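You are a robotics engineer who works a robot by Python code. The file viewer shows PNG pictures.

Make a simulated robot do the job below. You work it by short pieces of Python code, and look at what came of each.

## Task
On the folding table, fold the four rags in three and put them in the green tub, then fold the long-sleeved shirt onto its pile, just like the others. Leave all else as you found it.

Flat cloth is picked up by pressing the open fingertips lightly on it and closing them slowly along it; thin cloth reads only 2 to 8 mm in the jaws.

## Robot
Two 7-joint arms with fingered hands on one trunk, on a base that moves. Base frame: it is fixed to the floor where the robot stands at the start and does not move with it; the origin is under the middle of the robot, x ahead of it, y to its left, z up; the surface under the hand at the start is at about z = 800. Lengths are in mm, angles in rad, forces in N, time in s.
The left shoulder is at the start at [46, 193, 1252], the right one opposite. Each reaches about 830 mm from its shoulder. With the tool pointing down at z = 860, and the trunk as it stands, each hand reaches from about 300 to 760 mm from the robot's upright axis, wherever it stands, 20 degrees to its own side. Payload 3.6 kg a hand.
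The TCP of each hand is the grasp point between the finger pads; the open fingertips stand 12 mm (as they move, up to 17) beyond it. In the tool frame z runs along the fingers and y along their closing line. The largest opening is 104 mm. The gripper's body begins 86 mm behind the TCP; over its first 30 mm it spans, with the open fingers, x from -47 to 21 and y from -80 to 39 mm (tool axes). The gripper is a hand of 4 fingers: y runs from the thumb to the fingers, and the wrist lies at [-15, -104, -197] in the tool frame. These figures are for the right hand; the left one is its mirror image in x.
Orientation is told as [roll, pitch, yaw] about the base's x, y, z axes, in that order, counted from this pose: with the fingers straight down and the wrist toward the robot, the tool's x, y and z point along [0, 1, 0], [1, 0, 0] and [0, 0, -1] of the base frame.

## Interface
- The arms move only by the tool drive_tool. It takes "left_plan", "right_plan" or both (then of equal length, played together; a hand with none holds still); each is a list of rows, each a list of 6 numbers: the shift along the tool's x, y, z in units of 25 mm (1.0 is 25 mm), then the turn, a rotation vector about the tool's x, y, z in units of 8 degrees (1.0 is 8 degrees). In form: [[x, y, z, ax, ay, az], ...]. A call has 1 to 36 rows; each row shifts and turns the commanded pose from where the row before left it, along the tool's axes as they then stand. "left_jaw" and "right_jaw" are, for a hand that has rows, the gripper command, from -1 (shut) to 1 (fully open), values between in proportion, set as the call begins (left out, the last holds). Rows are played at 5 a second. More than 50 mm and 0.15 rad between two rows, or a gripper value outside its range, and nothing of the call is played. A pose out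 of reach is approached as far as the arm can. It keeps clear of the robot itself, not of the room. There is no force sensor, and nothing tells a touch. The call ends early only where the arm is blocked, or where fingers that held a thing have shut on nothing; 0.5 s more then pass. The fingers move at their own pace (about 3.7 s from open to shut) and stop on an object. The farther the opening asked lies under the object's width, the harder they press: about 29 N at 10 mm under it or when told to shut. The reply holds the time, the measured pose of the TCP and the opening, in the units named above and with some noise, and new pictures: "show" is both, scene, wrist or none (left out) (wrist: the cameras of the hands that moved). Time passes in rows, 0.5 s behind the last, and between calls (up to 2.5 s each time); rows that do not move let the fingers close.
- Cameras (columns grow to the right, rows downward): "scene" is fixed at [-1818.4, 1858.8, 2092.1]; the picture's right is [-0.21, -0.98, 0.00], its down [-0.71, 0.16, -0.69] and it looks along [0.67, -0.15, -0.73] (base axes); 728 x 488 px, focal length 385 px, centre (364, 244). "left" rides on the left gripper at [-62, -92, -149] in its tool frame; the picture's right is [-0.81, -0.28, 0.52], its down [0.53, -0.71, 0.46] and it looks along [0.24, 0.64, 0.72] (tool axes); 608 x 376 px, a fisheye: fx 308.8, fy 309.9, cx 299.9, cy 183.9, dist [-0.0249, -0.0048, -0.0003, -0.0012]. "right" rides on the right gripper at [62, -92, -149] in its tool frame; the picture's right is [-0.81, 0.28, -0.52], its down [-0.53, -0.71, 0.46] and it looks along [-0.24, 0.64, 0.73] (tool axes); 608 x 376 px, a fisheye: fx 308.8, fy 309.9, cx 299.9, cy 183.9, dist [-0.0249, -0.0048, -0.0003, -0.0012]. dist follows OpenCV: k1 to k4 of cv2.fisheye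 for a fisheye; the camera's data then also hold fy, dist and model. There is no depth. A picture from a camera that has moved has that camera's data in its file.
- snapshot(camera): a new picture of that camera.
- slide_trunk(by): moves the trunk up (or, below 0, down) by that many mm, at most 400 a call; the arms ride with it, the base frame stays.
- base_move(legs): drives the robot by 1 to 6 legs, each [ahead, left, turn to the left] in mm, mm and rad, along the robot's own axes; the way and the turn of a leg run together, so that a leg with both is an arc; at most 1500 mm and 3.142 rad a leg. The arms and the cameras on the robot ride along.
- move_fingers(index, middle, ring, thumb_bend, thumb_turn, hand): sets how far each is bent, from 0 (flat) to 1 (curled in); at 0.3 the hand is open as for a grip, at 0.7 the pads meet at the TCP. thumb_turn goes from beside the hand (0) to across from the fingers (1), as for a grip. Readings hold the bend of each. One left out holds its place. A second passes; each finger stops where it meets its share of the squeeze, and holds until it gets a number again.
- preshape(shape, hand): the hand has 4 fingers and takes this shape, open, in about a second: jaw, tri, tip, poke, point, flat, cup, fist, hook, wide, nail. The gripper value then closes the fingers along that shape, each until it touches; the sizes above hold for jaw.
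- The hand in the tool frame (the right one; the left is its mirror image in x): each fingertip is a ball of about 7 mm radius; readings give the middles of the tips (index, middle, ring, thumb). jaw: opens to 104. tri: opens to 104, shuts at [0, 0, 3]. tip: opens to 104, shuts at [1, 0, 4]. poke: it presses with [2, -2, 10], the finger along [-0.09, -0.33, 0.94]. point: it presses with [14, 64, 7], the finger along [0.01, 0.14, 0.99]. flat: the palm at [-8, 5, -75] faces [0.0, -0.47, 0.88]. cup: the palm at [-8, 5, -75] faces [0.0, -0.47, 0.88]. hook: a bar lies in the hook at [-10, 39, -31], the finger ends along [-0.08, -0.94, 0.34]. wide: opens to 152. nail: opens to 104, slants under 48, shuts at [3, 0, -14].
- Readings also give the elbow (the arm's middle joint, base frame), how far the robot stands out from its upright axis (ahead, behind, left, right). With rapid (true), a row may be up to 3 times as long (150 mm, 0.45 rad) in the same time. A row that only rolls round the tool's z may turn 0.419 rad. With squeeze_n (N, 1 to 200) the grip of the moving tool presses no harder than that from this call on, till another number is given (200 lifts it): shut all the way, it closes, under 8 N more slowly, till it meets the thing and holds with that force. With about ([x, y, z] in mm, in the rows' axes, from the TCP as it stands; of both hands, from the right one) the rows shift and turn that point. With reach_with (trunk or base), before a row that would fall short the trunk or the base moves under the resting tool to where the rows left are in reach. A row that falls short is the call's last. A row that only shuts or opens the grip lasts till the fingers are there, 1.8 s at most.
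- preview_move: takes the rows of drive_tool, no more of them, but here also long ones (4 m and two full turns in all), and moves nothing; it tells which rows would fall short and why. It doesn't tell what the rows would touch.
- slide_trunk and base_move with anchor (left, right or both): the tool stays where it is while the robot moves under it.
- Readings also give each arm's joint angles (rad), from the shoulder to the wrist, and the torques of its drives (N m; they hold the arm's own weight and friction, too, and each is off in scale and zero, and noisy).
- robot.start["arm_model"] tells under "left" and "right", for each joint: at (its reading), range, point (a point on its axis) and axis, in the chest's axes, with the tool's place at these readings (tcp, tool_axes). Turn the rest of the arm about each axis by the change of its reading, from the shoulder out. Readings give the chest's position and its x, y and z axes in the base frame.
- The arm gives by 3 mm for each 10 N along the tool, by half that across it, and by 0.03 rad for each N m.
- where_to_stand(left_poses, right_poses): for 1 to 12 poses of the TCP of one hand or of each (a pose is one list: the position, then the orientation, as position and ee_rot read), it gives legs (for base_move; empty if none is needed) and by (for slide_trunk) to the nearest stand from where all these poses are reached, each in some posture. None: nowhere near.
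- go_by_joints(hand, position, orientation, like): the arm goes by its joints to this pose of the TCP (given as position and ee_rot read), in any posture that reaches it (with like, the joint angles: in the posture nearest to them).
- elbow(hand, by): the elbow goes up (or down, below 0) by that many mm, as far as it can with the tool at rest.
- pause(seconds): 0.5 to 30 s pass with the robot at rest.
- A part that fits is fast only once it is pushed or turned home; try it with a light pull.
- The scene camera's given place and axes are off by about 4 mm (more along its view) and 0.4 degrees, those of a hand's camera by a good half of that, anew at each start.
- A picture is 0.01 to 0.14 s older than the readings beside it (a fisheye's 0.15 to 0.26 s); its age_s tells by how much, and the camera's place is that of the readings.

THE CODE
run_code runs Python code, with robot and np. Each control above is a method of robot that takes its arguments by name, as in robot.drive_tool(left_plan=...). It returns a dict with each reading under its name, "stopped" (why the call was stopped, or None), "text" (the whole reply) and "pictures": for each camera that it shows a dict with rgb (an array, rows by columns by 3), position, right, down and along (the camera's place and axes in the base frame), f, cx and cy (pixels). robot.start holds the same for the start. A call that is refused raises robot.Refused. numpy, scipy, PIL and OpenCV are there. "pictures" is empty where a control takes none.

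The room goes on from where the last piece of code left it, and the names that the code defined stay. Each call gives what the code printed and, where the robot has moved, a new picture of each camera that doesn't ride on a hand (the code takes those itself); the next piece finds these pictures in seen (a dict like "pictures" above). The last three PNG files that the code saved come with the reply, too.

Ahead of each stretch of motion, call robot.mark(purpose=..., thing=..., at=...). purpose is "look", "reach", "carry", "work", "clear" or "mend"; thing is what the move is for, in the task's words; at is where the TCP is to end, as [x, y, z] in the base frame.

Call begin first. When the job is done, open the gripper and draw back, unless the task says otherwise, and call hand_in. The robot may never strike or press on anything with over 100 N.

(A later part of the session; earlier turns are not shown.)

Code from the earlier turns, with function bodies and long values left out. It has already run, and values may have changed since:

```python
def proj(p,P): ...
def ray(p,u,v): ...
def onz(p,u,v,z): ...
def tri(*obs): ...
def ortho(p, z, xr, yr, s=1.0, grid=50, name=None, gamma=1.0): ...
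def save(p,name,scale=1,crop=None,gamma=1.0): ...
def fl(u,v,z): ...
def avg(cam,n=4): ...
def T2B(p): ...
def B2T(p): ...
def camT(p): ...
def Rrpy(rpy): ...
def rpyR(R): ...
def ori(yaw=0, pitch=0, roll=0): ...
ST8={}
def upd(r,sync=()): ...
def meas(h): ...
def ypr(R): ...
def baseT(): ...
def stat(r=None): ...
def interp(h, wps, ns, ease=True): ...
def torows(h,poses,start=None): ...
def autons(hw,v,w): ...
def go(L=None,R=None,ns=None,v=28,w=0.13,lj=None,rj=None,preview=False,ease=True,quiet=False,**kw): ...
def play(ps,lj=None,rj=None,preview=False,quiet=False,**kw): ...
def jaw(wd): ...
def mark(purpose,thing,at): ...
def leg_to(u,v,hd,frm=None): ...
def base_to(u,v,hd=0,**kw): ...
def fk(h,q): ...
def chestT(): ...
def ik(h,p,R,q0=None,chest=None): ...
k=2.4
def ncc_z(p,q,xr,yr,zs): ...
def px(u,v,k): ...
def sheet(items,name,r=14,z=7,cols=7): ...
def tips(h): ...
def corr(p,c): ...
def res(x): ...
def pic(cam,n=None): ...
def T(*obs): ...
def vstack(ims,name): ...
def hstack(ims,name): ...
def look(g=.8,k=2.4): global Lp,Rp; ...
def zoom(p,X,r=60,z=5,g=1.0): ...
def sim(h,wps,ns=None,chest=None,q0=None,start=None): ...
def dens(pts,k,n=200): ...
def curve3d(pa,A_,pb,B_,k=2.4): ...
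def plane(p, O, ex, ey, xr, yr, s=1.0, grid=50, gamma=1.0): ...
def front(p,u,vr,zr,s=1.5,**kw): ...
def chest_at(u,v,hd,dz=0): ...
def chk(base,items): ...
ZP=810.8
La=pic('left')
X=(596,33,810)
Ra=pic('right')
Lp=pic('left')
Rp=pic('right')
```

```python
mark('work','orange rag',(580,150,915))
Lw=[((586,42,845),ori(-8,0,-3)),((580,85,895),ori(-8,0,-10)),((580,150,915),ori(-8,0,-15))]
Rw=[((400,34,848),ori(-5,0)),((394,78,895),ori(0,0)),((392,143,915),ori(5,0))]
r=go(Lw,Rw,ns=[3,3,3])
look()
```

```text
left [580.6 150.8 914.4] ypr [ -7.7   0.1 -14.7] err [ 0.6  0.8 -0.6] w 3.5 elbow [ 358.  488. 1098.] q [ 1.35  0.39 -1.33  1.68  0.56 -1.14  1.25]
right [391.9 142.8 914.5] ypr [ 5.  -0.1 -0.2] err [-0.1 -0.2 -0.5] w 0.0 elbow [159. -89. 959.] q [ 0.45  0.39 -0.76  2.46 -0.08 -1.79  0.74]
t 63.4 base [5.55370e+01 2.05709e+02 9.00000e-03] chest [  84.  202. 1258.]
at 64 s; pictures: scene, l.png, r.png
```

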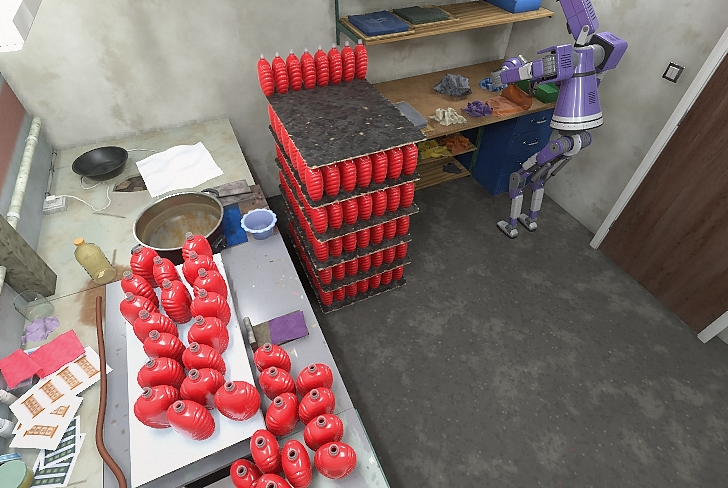

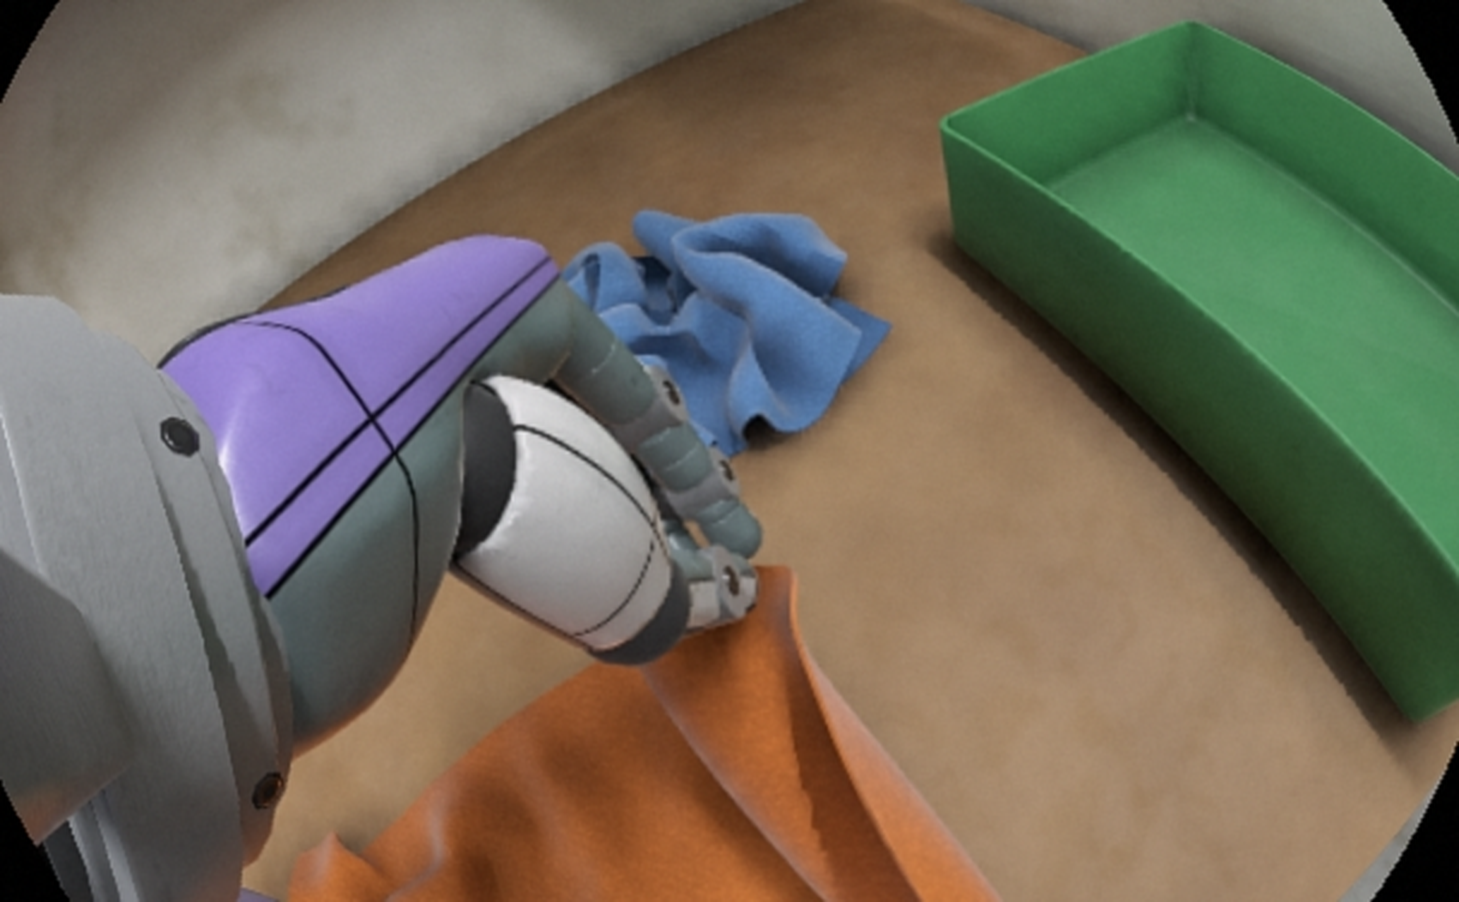

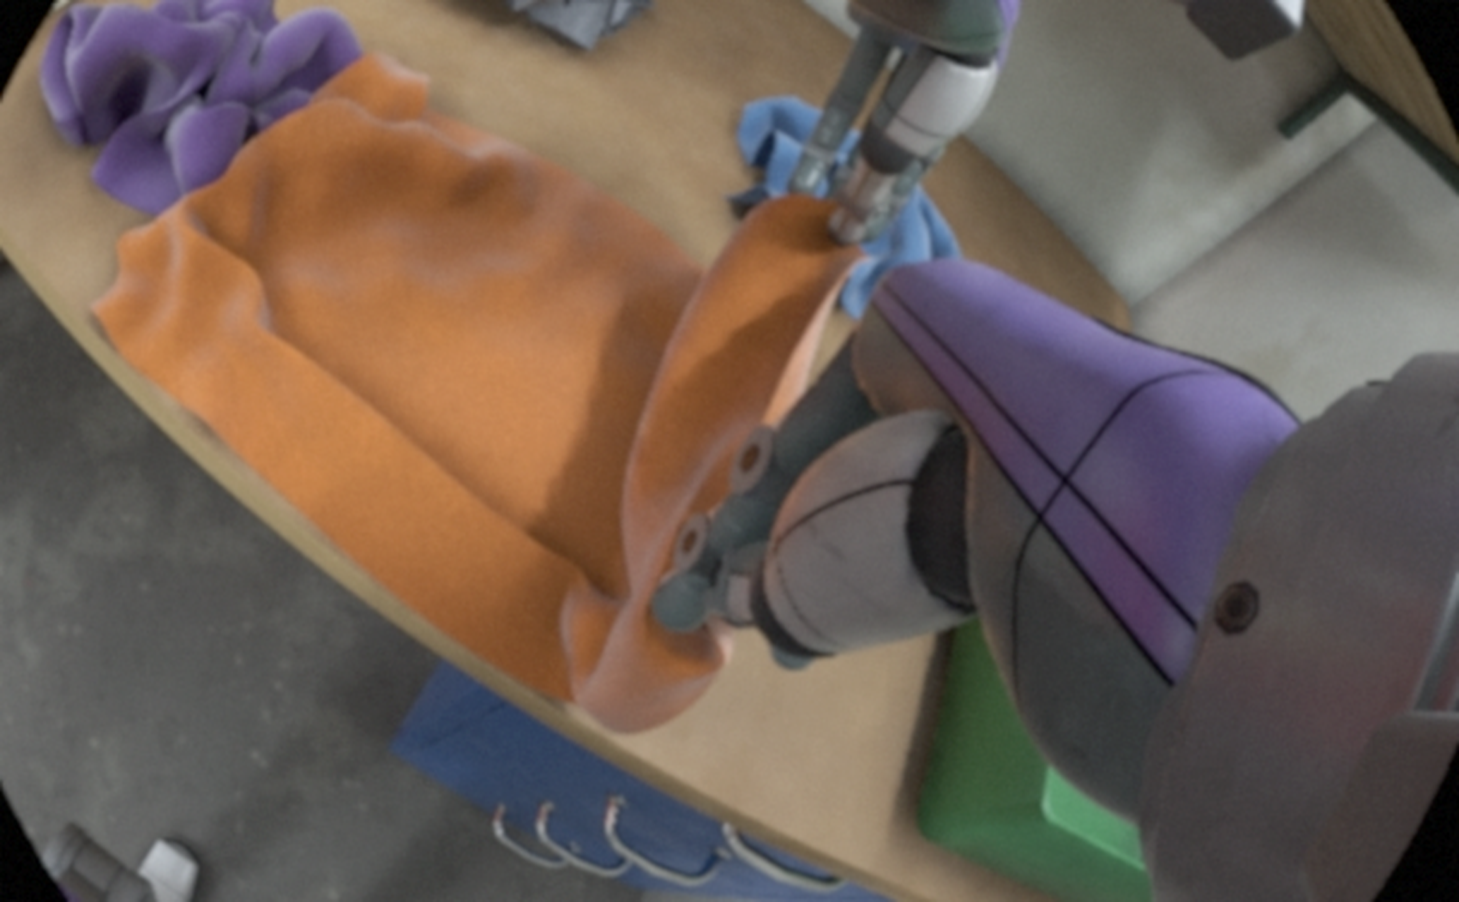

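```python
ortho(Rp,803,(360,700),(60,460),3,name='a.png')
print(T((Rp,833,258,k),(Lp,792,568,k)))
```

```text
(array([583.9, 138.8, 893.1]), [4.3, 4.3])
at 64 s; pictures: a.png
```

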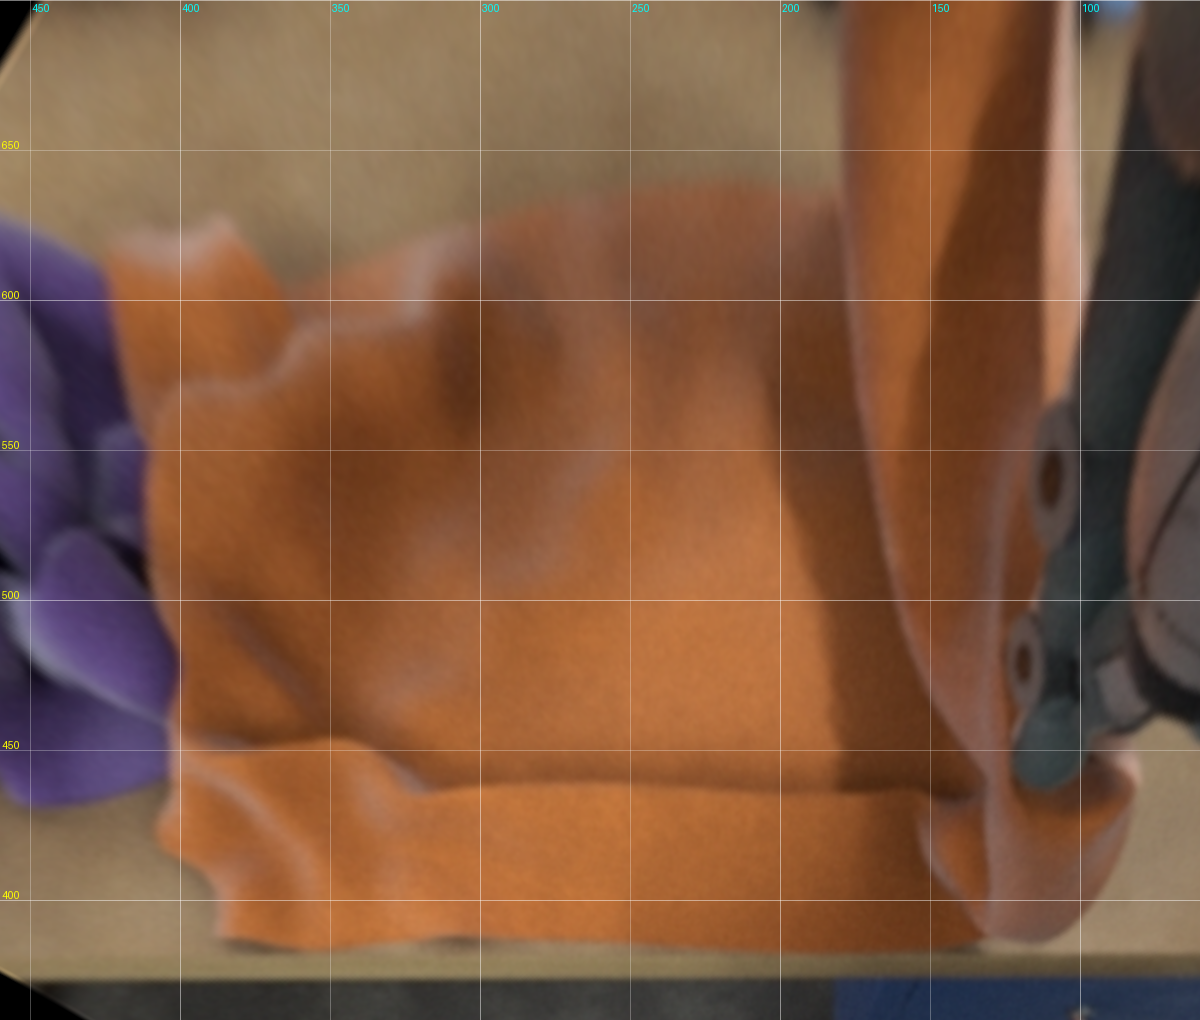

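```python
mark('work','orange rag',(578,262,826))
Lw=[((578,205,897),ori(-10,0,-20)),((578,245,860),ori(-12,0,-25)),((578,262,828),ori(-12,0,-25))]
Rw=[((382,205,895),ori(12,0)),((375,250,855),ori(18,0)),((373,270,824),ori(20,0))]
sim('right',Rw)
r=go(Lw,Rw,ns=[3,3,3])
look()
```

```text
right maxerr 0.0 q [ 0.46  0.21 -1.05  2.07 -0.22 -1.46  0.74] elbow [158. -31. 946.] v range -84.0 -31.0 zmin 946.0 wrist [311. 232. 977.]
left [577.8 262.9 826.7] ypr [-11.8  -0.3 -24.9] err [-0.2  0.9 -1.3] w 3.2 elbow [ 299.  572. 1085.] q [ 1.18  0.68 -1.34  1.55  0.84 -0.58  0.92]
right [373.4 270.3 824.6] ypr [20.3  0.2  0.1] err [0.4 0.3 0.6] w 0.0 elbow [158. -32. 946.] q [ 0.46  0.22 -1.05  2.07 -0.21 -1.45  0.73]
t 65.8 base [5.54390e+01 2.05728e+02 9.00000e-03] chest [  83.  203. 1259.]
at 66 s; pictures: scene, l.png, r.png
```

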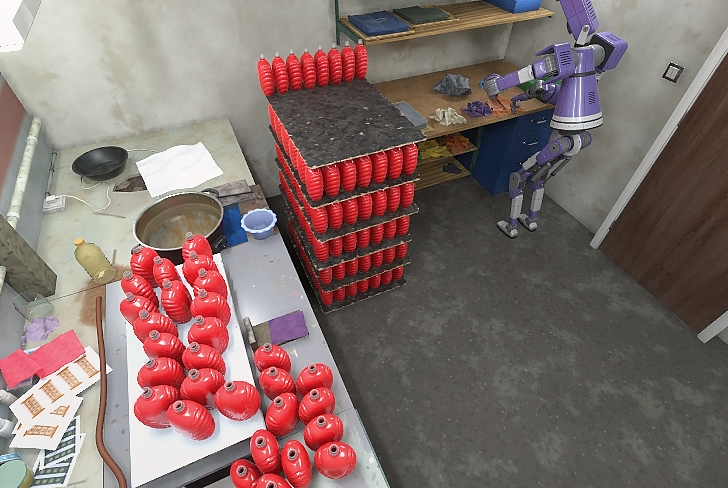

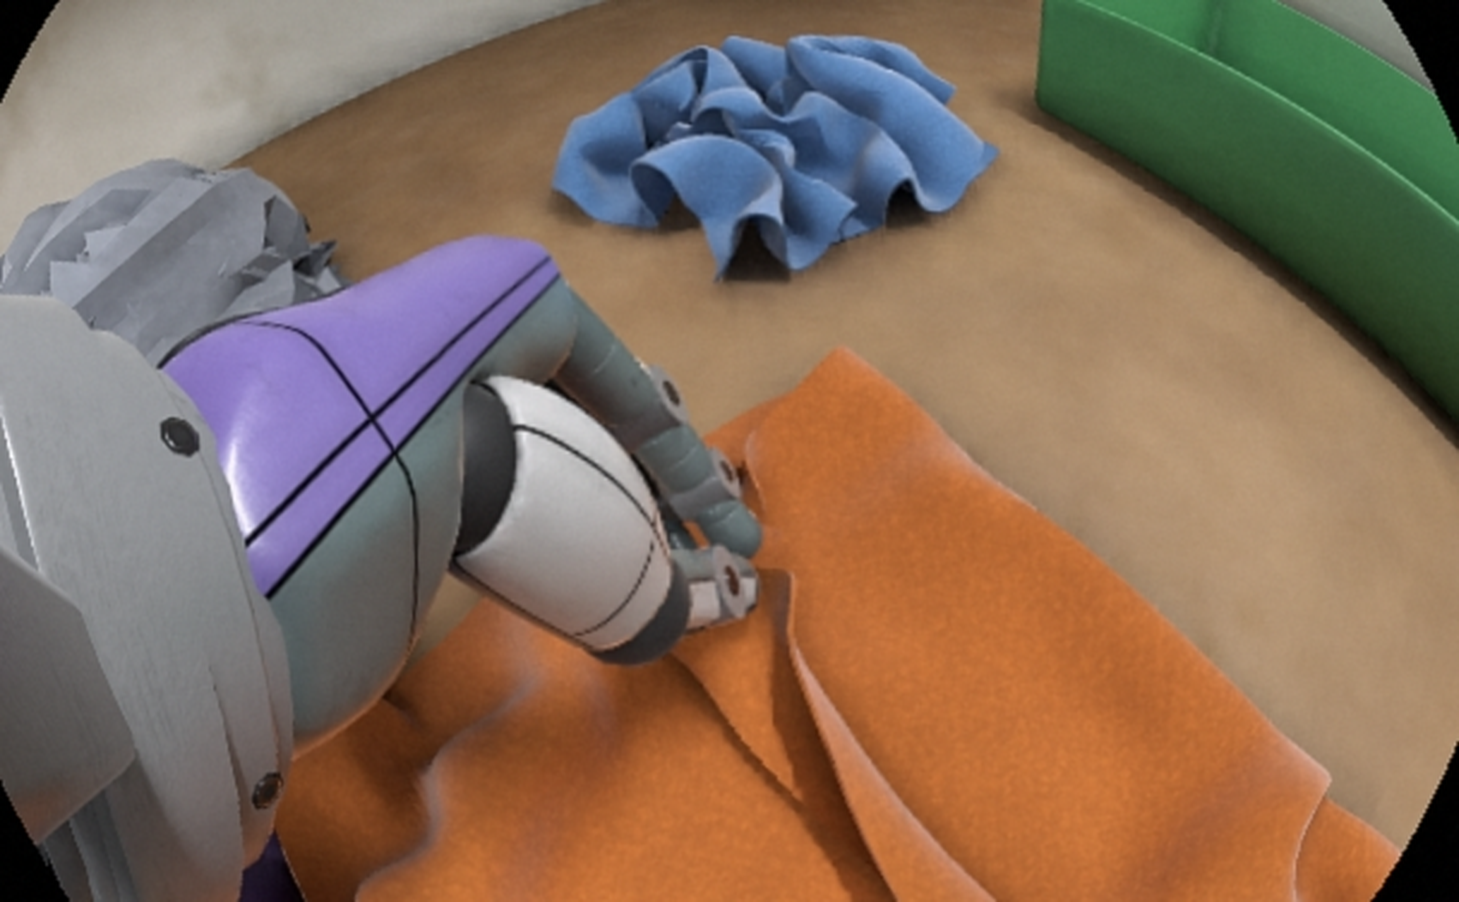

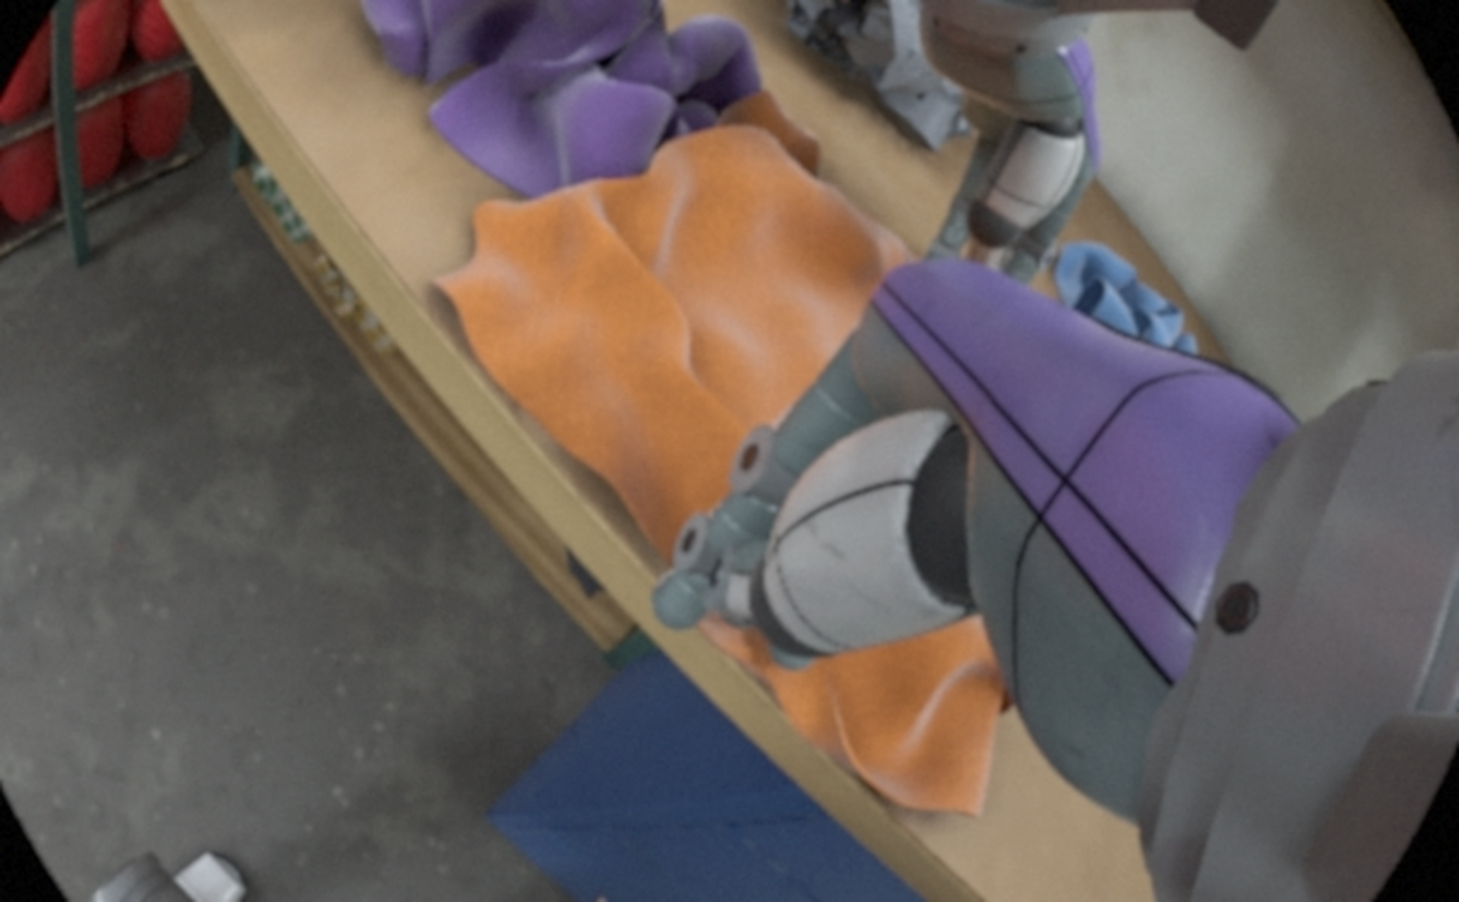

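```python
hstack([ortho(Lp,805,(350,700),(100,440),2.1),ortho(Rp,805,(350,700),(100,440),2.1)],'a.png')
```

```text
at 66 s; pictures: a.png
```

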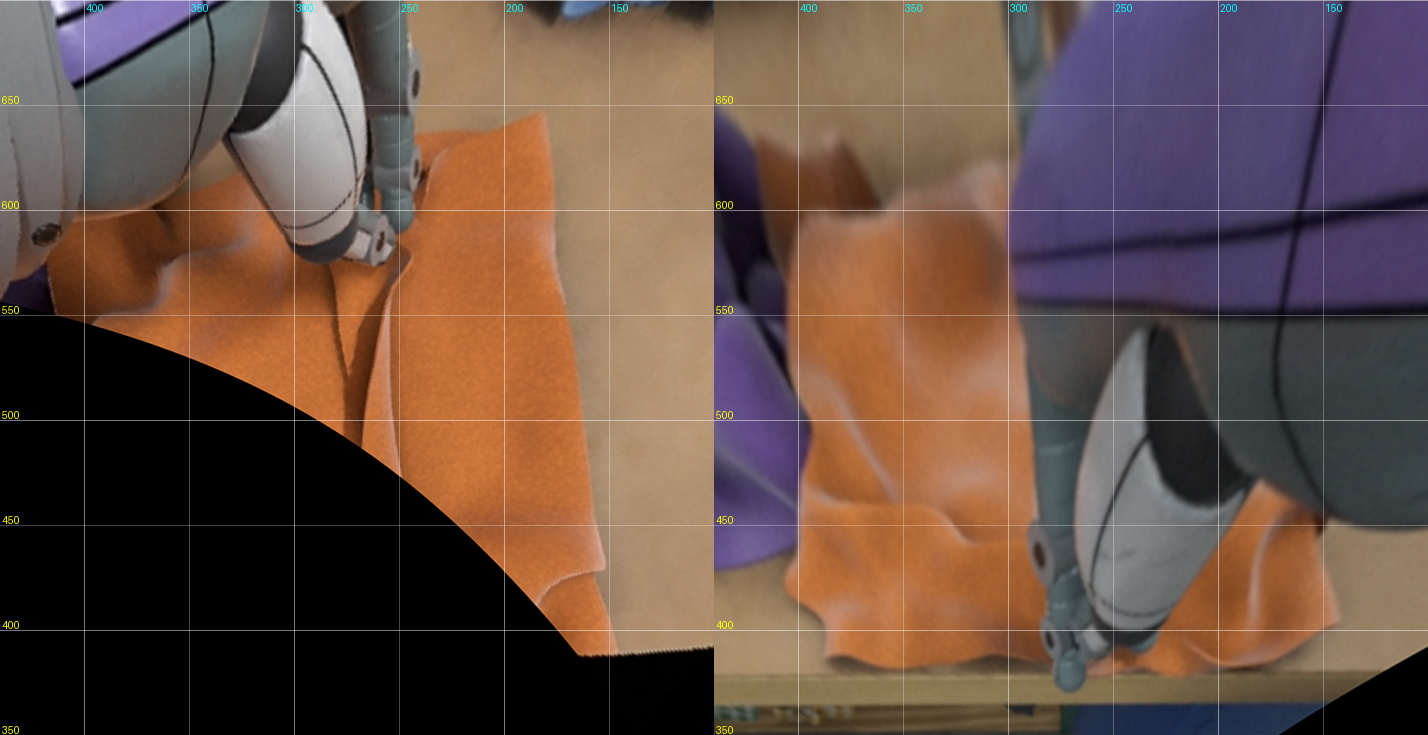

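```python
Lw=[((578,215,880),ori(-12,0,-35)),((578,160,908),ori(-12,0,-50)),((578,205,893),ori(-12,0,-65)),((578,240,860),ori(-12,0,-70))]
Rw=[((376,235,865),ori(18,0)),((380,185,900),ori(15,0)),((376,228,875),ori(18,0)),((373,266,832),ori(20,0))]
ns=[3,3,3,3]
sim('left',Lw,ns); go(Lw,Rw,ns=ns,preview=True);
```

```text
left maxerr 0.0 q [ 0.82  0.47 -0.7   1.13  2.11 -0.74 -0.29] elbow [ 252.  520. 1008.] v range 520.0 573.0 zmin 1008.0 wrist [539. 401. 898.]
12 rows: every row is in reach
left fingertips at the last pose, as now bent (base frame): [[528.0, 343.0, 864.0], [528.0, 350.0, 849.0], [524.0, 358.0, 835.0], [516.0, 348.0, 860.0]]
right fingertips at the last pose, as now bent (base frame): [[307.0, 336.0, 831.0], [325.0, 327.0, 827.0], [327.0, 310.0, 831.0], [321.0, 334.0, 832.0]]
at 66 s; pictures: scene
```

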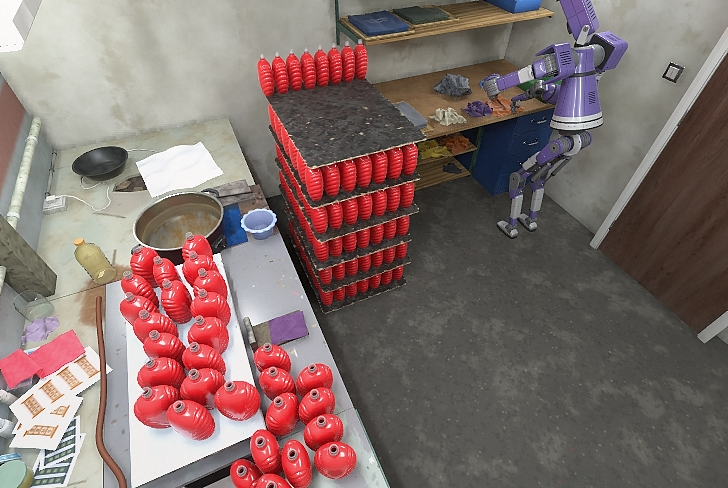

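```python
Lw[-1]=((578,240,860),ori(-12,0,-66))
mark('mend','orange rag',(578,240,860))
r=go(Lw,Rw,ns=ns)
look()
hstack([ortho(Lp,805,(350,700),(100,440),2.1),ortho(Rp,805,(350,700),(100,440),2.1)],'a.png')
```

```text
left [577.8 241.7 858.4] ypr [-11.7  -0.2 -65.9] err [-0.2  1.7 -1.6] w 1.9 elbow [ 256.  538. 1021.] q [ 0.87  0.54 -0.84  1.2   2.13 -0.64 -0.26]
right [374.3 266.2 832.6] ypr [20.2  0.2  0.2] err [1.3 0.2 0.6] w 0.0 elbow [157. -32. 946.] q [ 0.46  0.22 -1.03  2.1  -0.2  -1.47  0.71]
t 68.6 base [5.54390e+01 2.05728e+02 9.00000e-03] chest [  84.  202. 1259.]
at 69 s; pictures: scene, l.png, r.png, a.png
```

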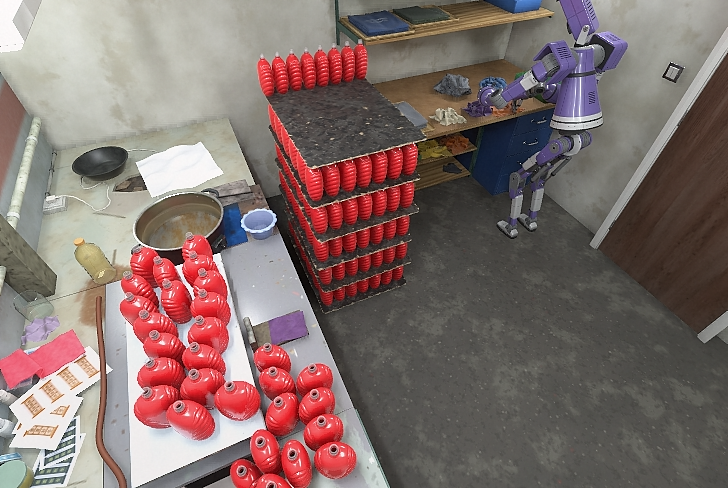

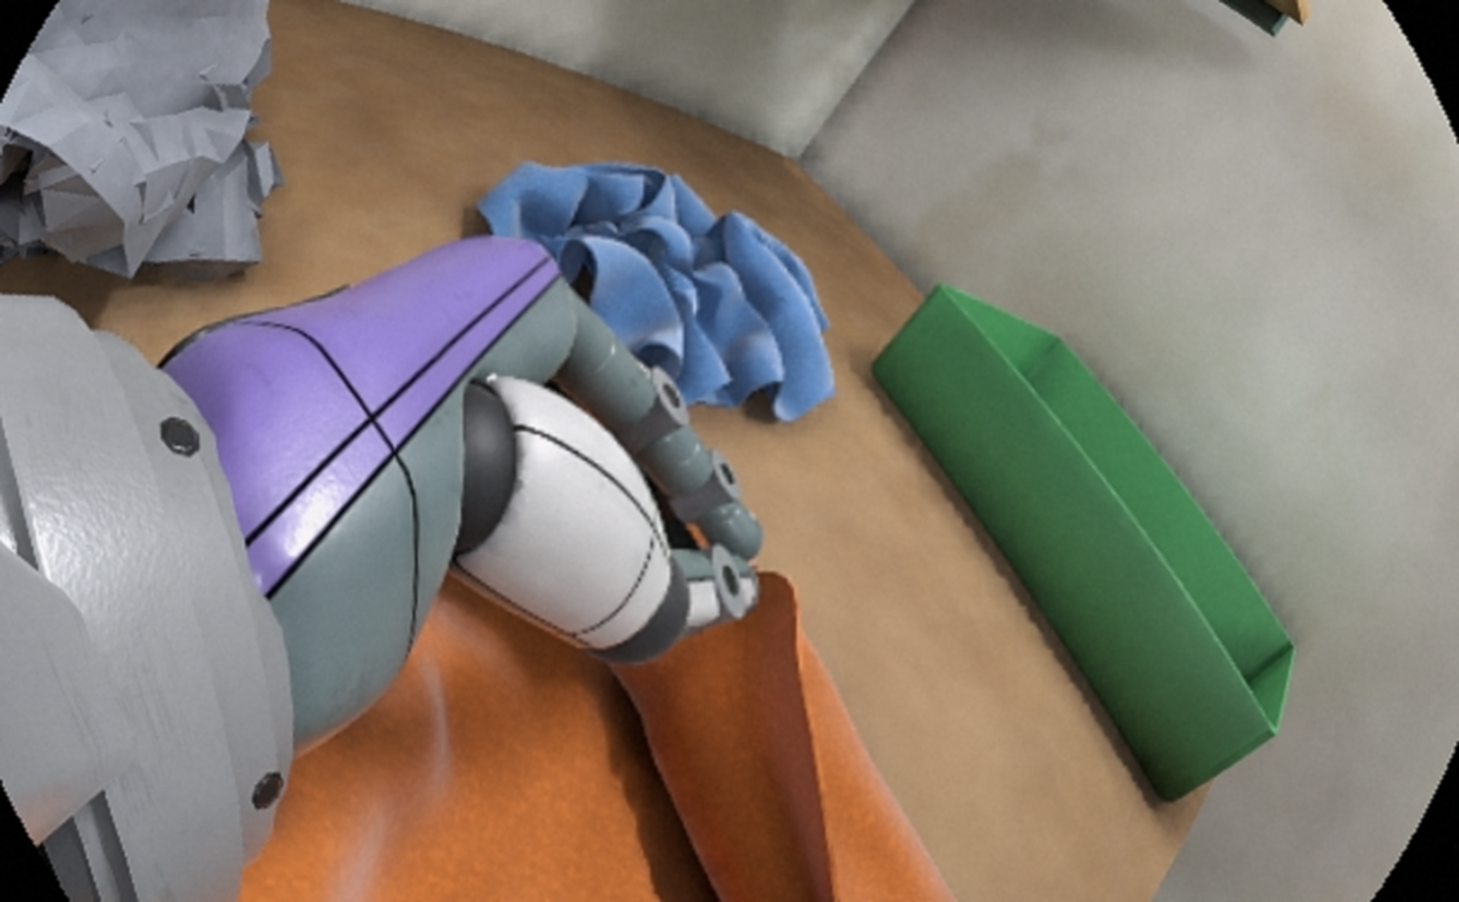

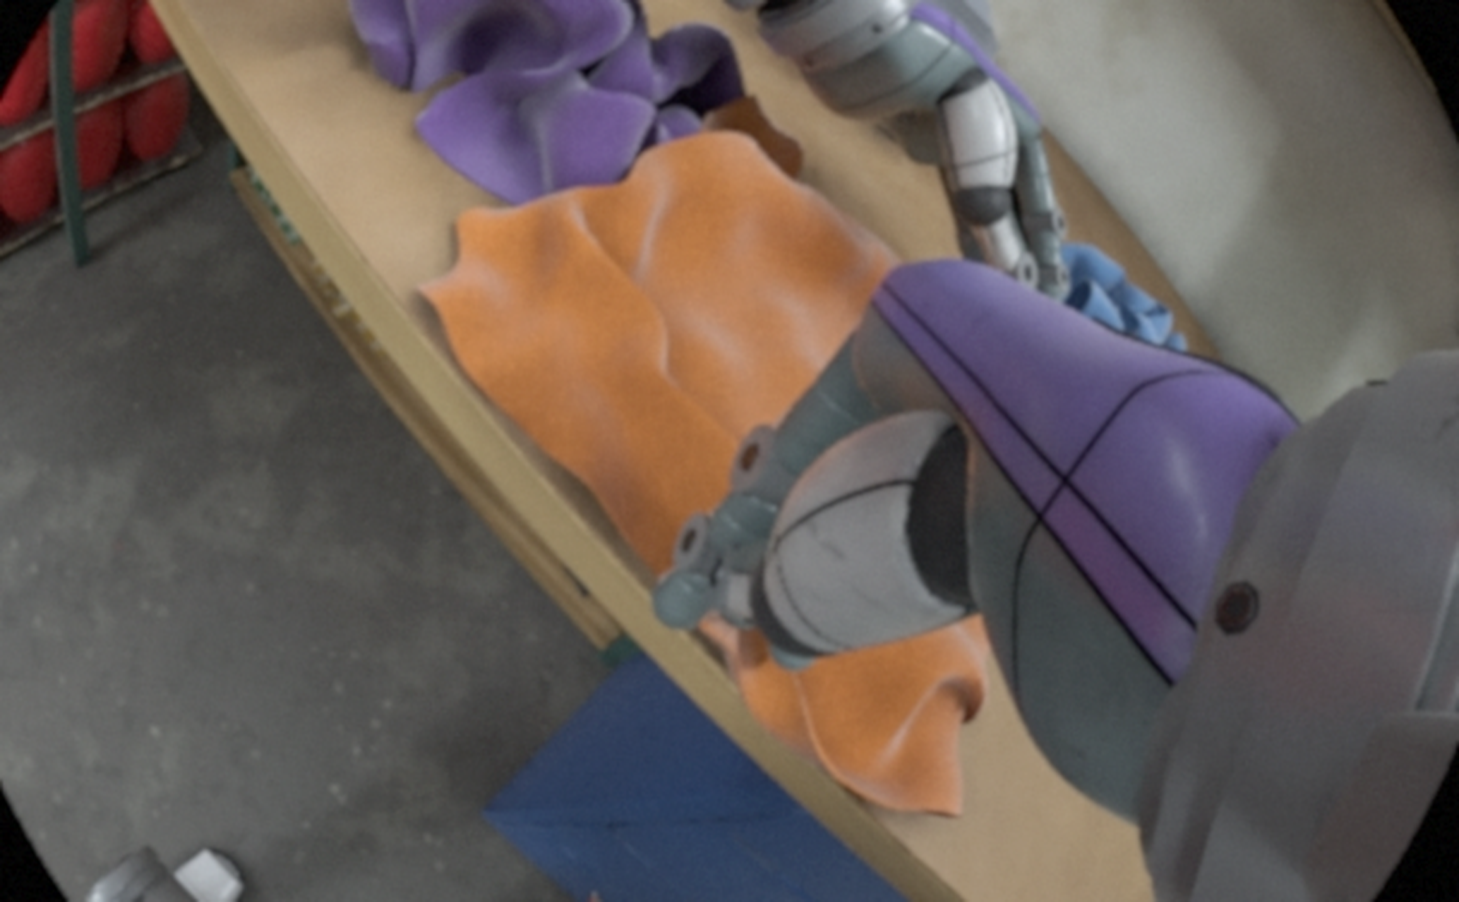

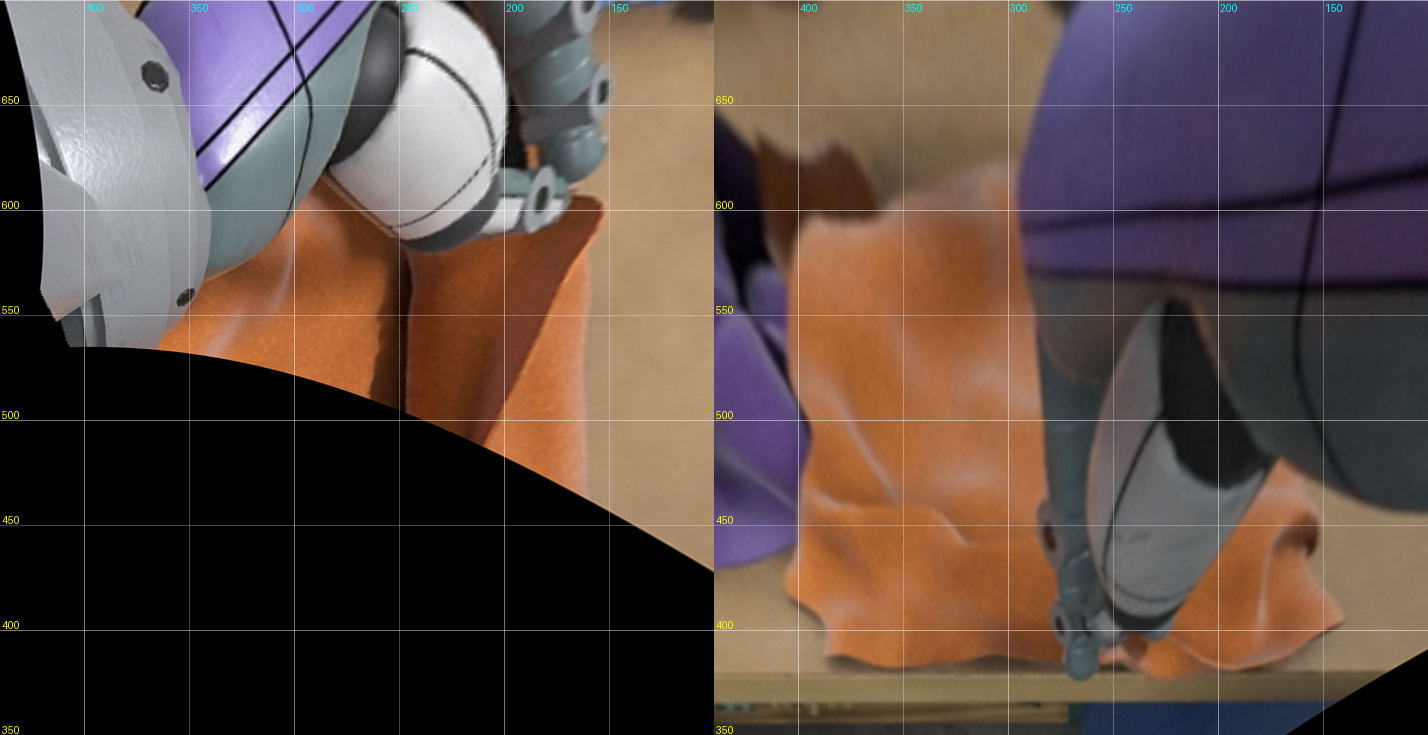

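```python
mark('clear','orange rag',(560,400,930))
Lw=[((579,240,858),),((585,275,862),),((580,330,900),ori(-15,0,-45)),((560,400,935),ori(-20,0,0))]
Rw=[((373,266,832),),((372,285,840),),((385,300,880),),((400,300,905),ori(25,0))]
r=go(Lw,Rw,ns=[3,3,3,6],lj=jaw(46),rj=jaw(46))
look()
hstack([ortho(Lp,805,(350,700),(100,440),2.1),ortho(Rp,805,(350,700),(100,440),2.1)],'a.png')
```

```text
left [560.8 400.4 935.4] ypr [-20.    0.1   0.1] err [0.8 0.4 0.4] w 43.5 elbow [ 259.  650. 1161.] q [ 1.34  1.03 -1.26  1.93  0.87 -0.95  0.64]
right [400.  299.8 904.5] ypr [25.1 -0.   0.2] err [ 0.  -0.2 -0.5] w 47.2 elbow [205.  15. 956.] q [ 0.61  0.06 -0.98  2.12 -0.08 -1.67  0.58]
t 73.0 base [5.55370e+01 2.05709e+02 9.00000e-03] chest [  83.  202. 1259.]
at 73 s; pictures: scene, l.png, r.png, a.png
```

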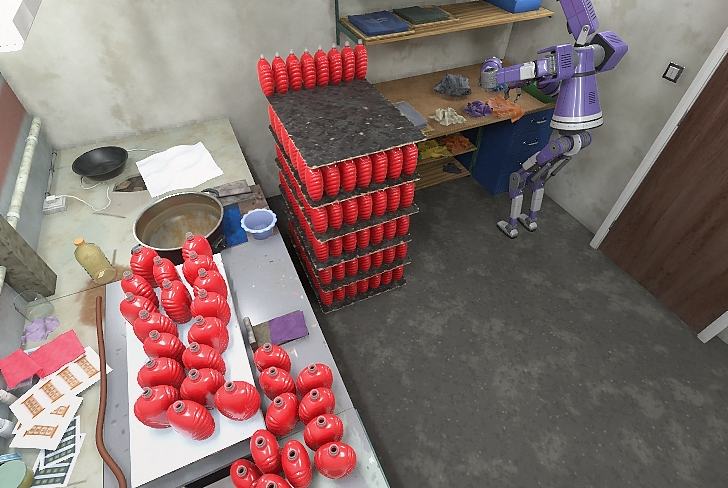

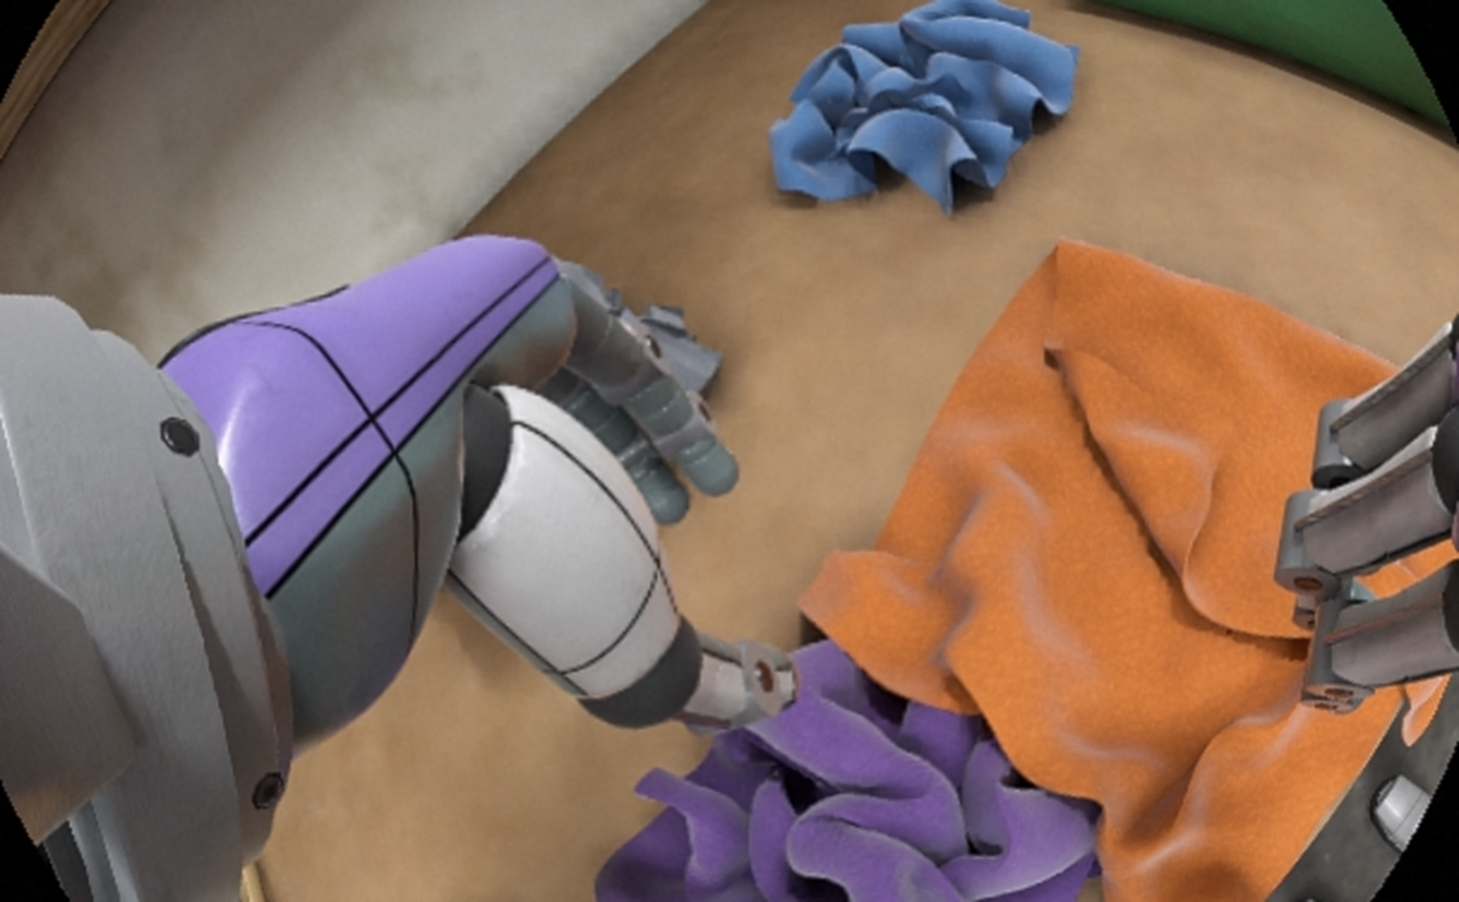

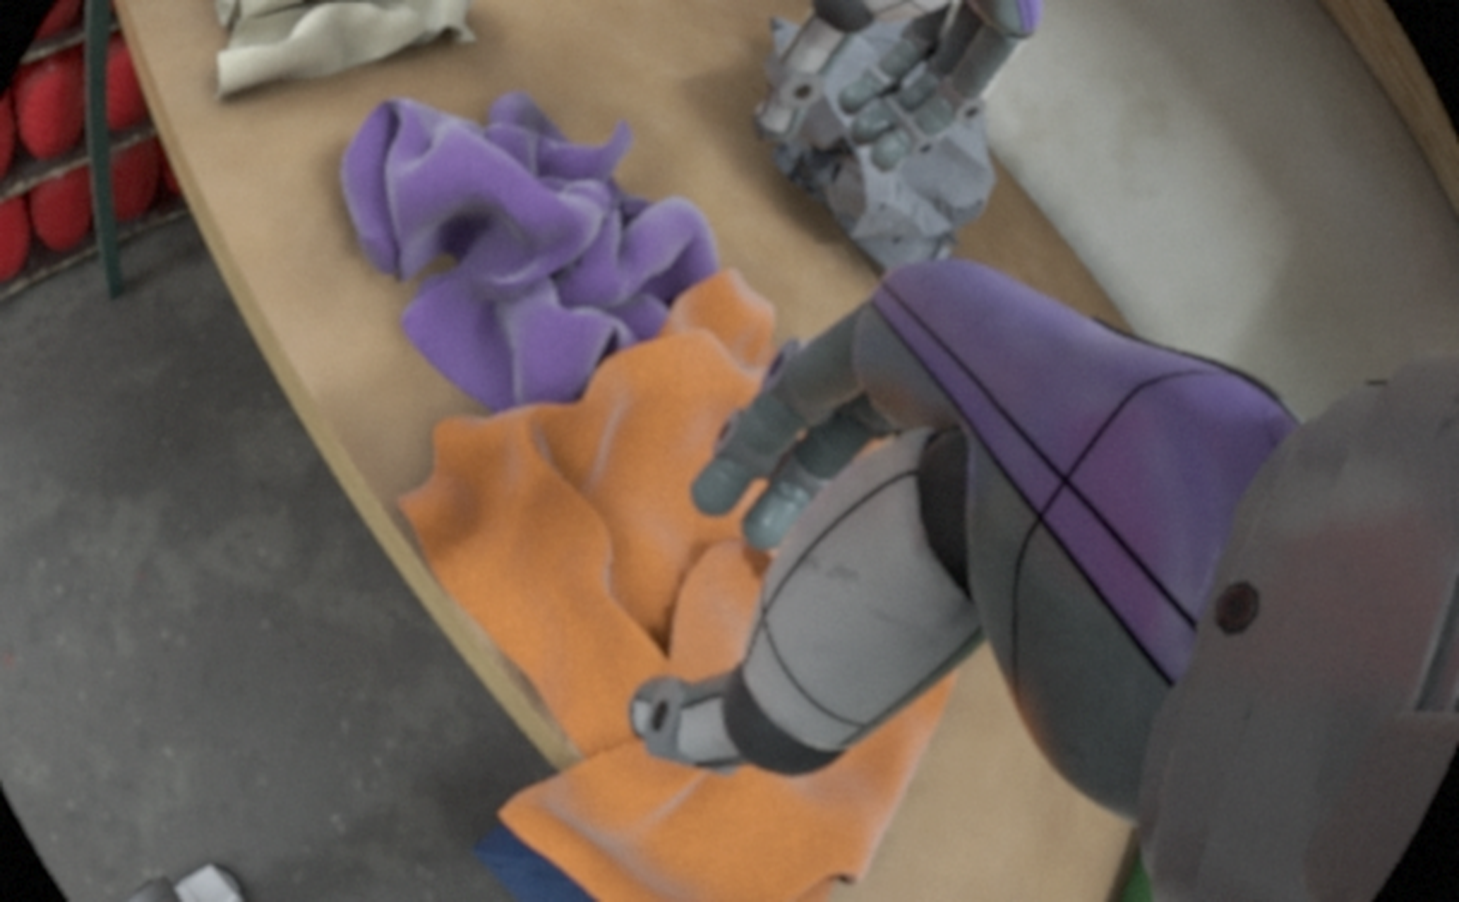

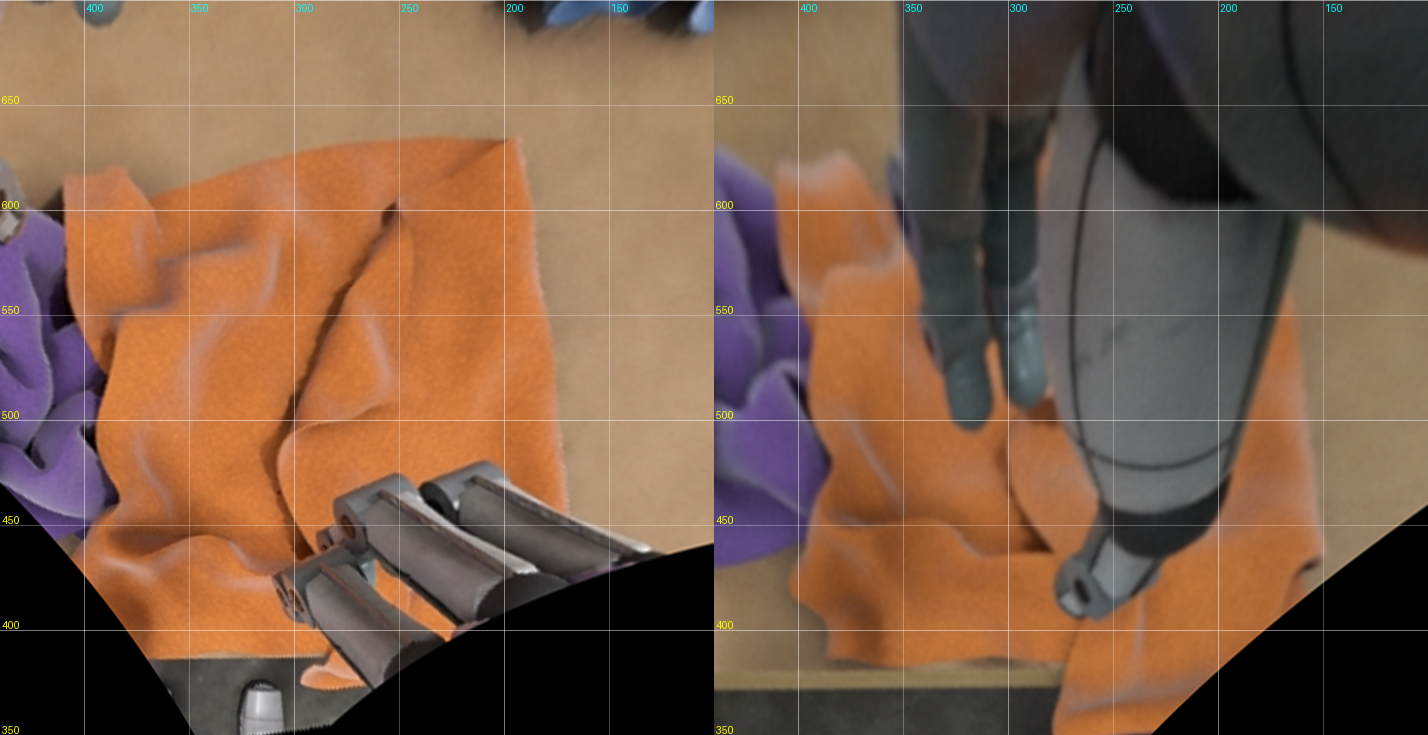

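```python
print('C',T((Rp,499,812,k),(Lp,1410,746,k)))
print('D',T((Rp,730,268,k),(Lp,797,603,k)),T((Rp,775,308,k),(Lp,833,551,k)))
print('B',onz(Rp,*px(398,499,k),805))
Sp=pic('scene',4); save(Sp,'s.png',10,(470,70,560,135))
save(Lp,'l.png',5,(320,80,608,376))
```

```text
C (array([358.2, 273.5, 743.3]), [5.3, 5.3])
D (array([612.4, 408.2, 810.3]), [0.1, 0.1]) (array([616.6, 378.5, 812.3]), [3.1, 3.1])
B [387.51308969 385.72135828 805.        ]
at 73 s; pictures: s.png, l.png
```

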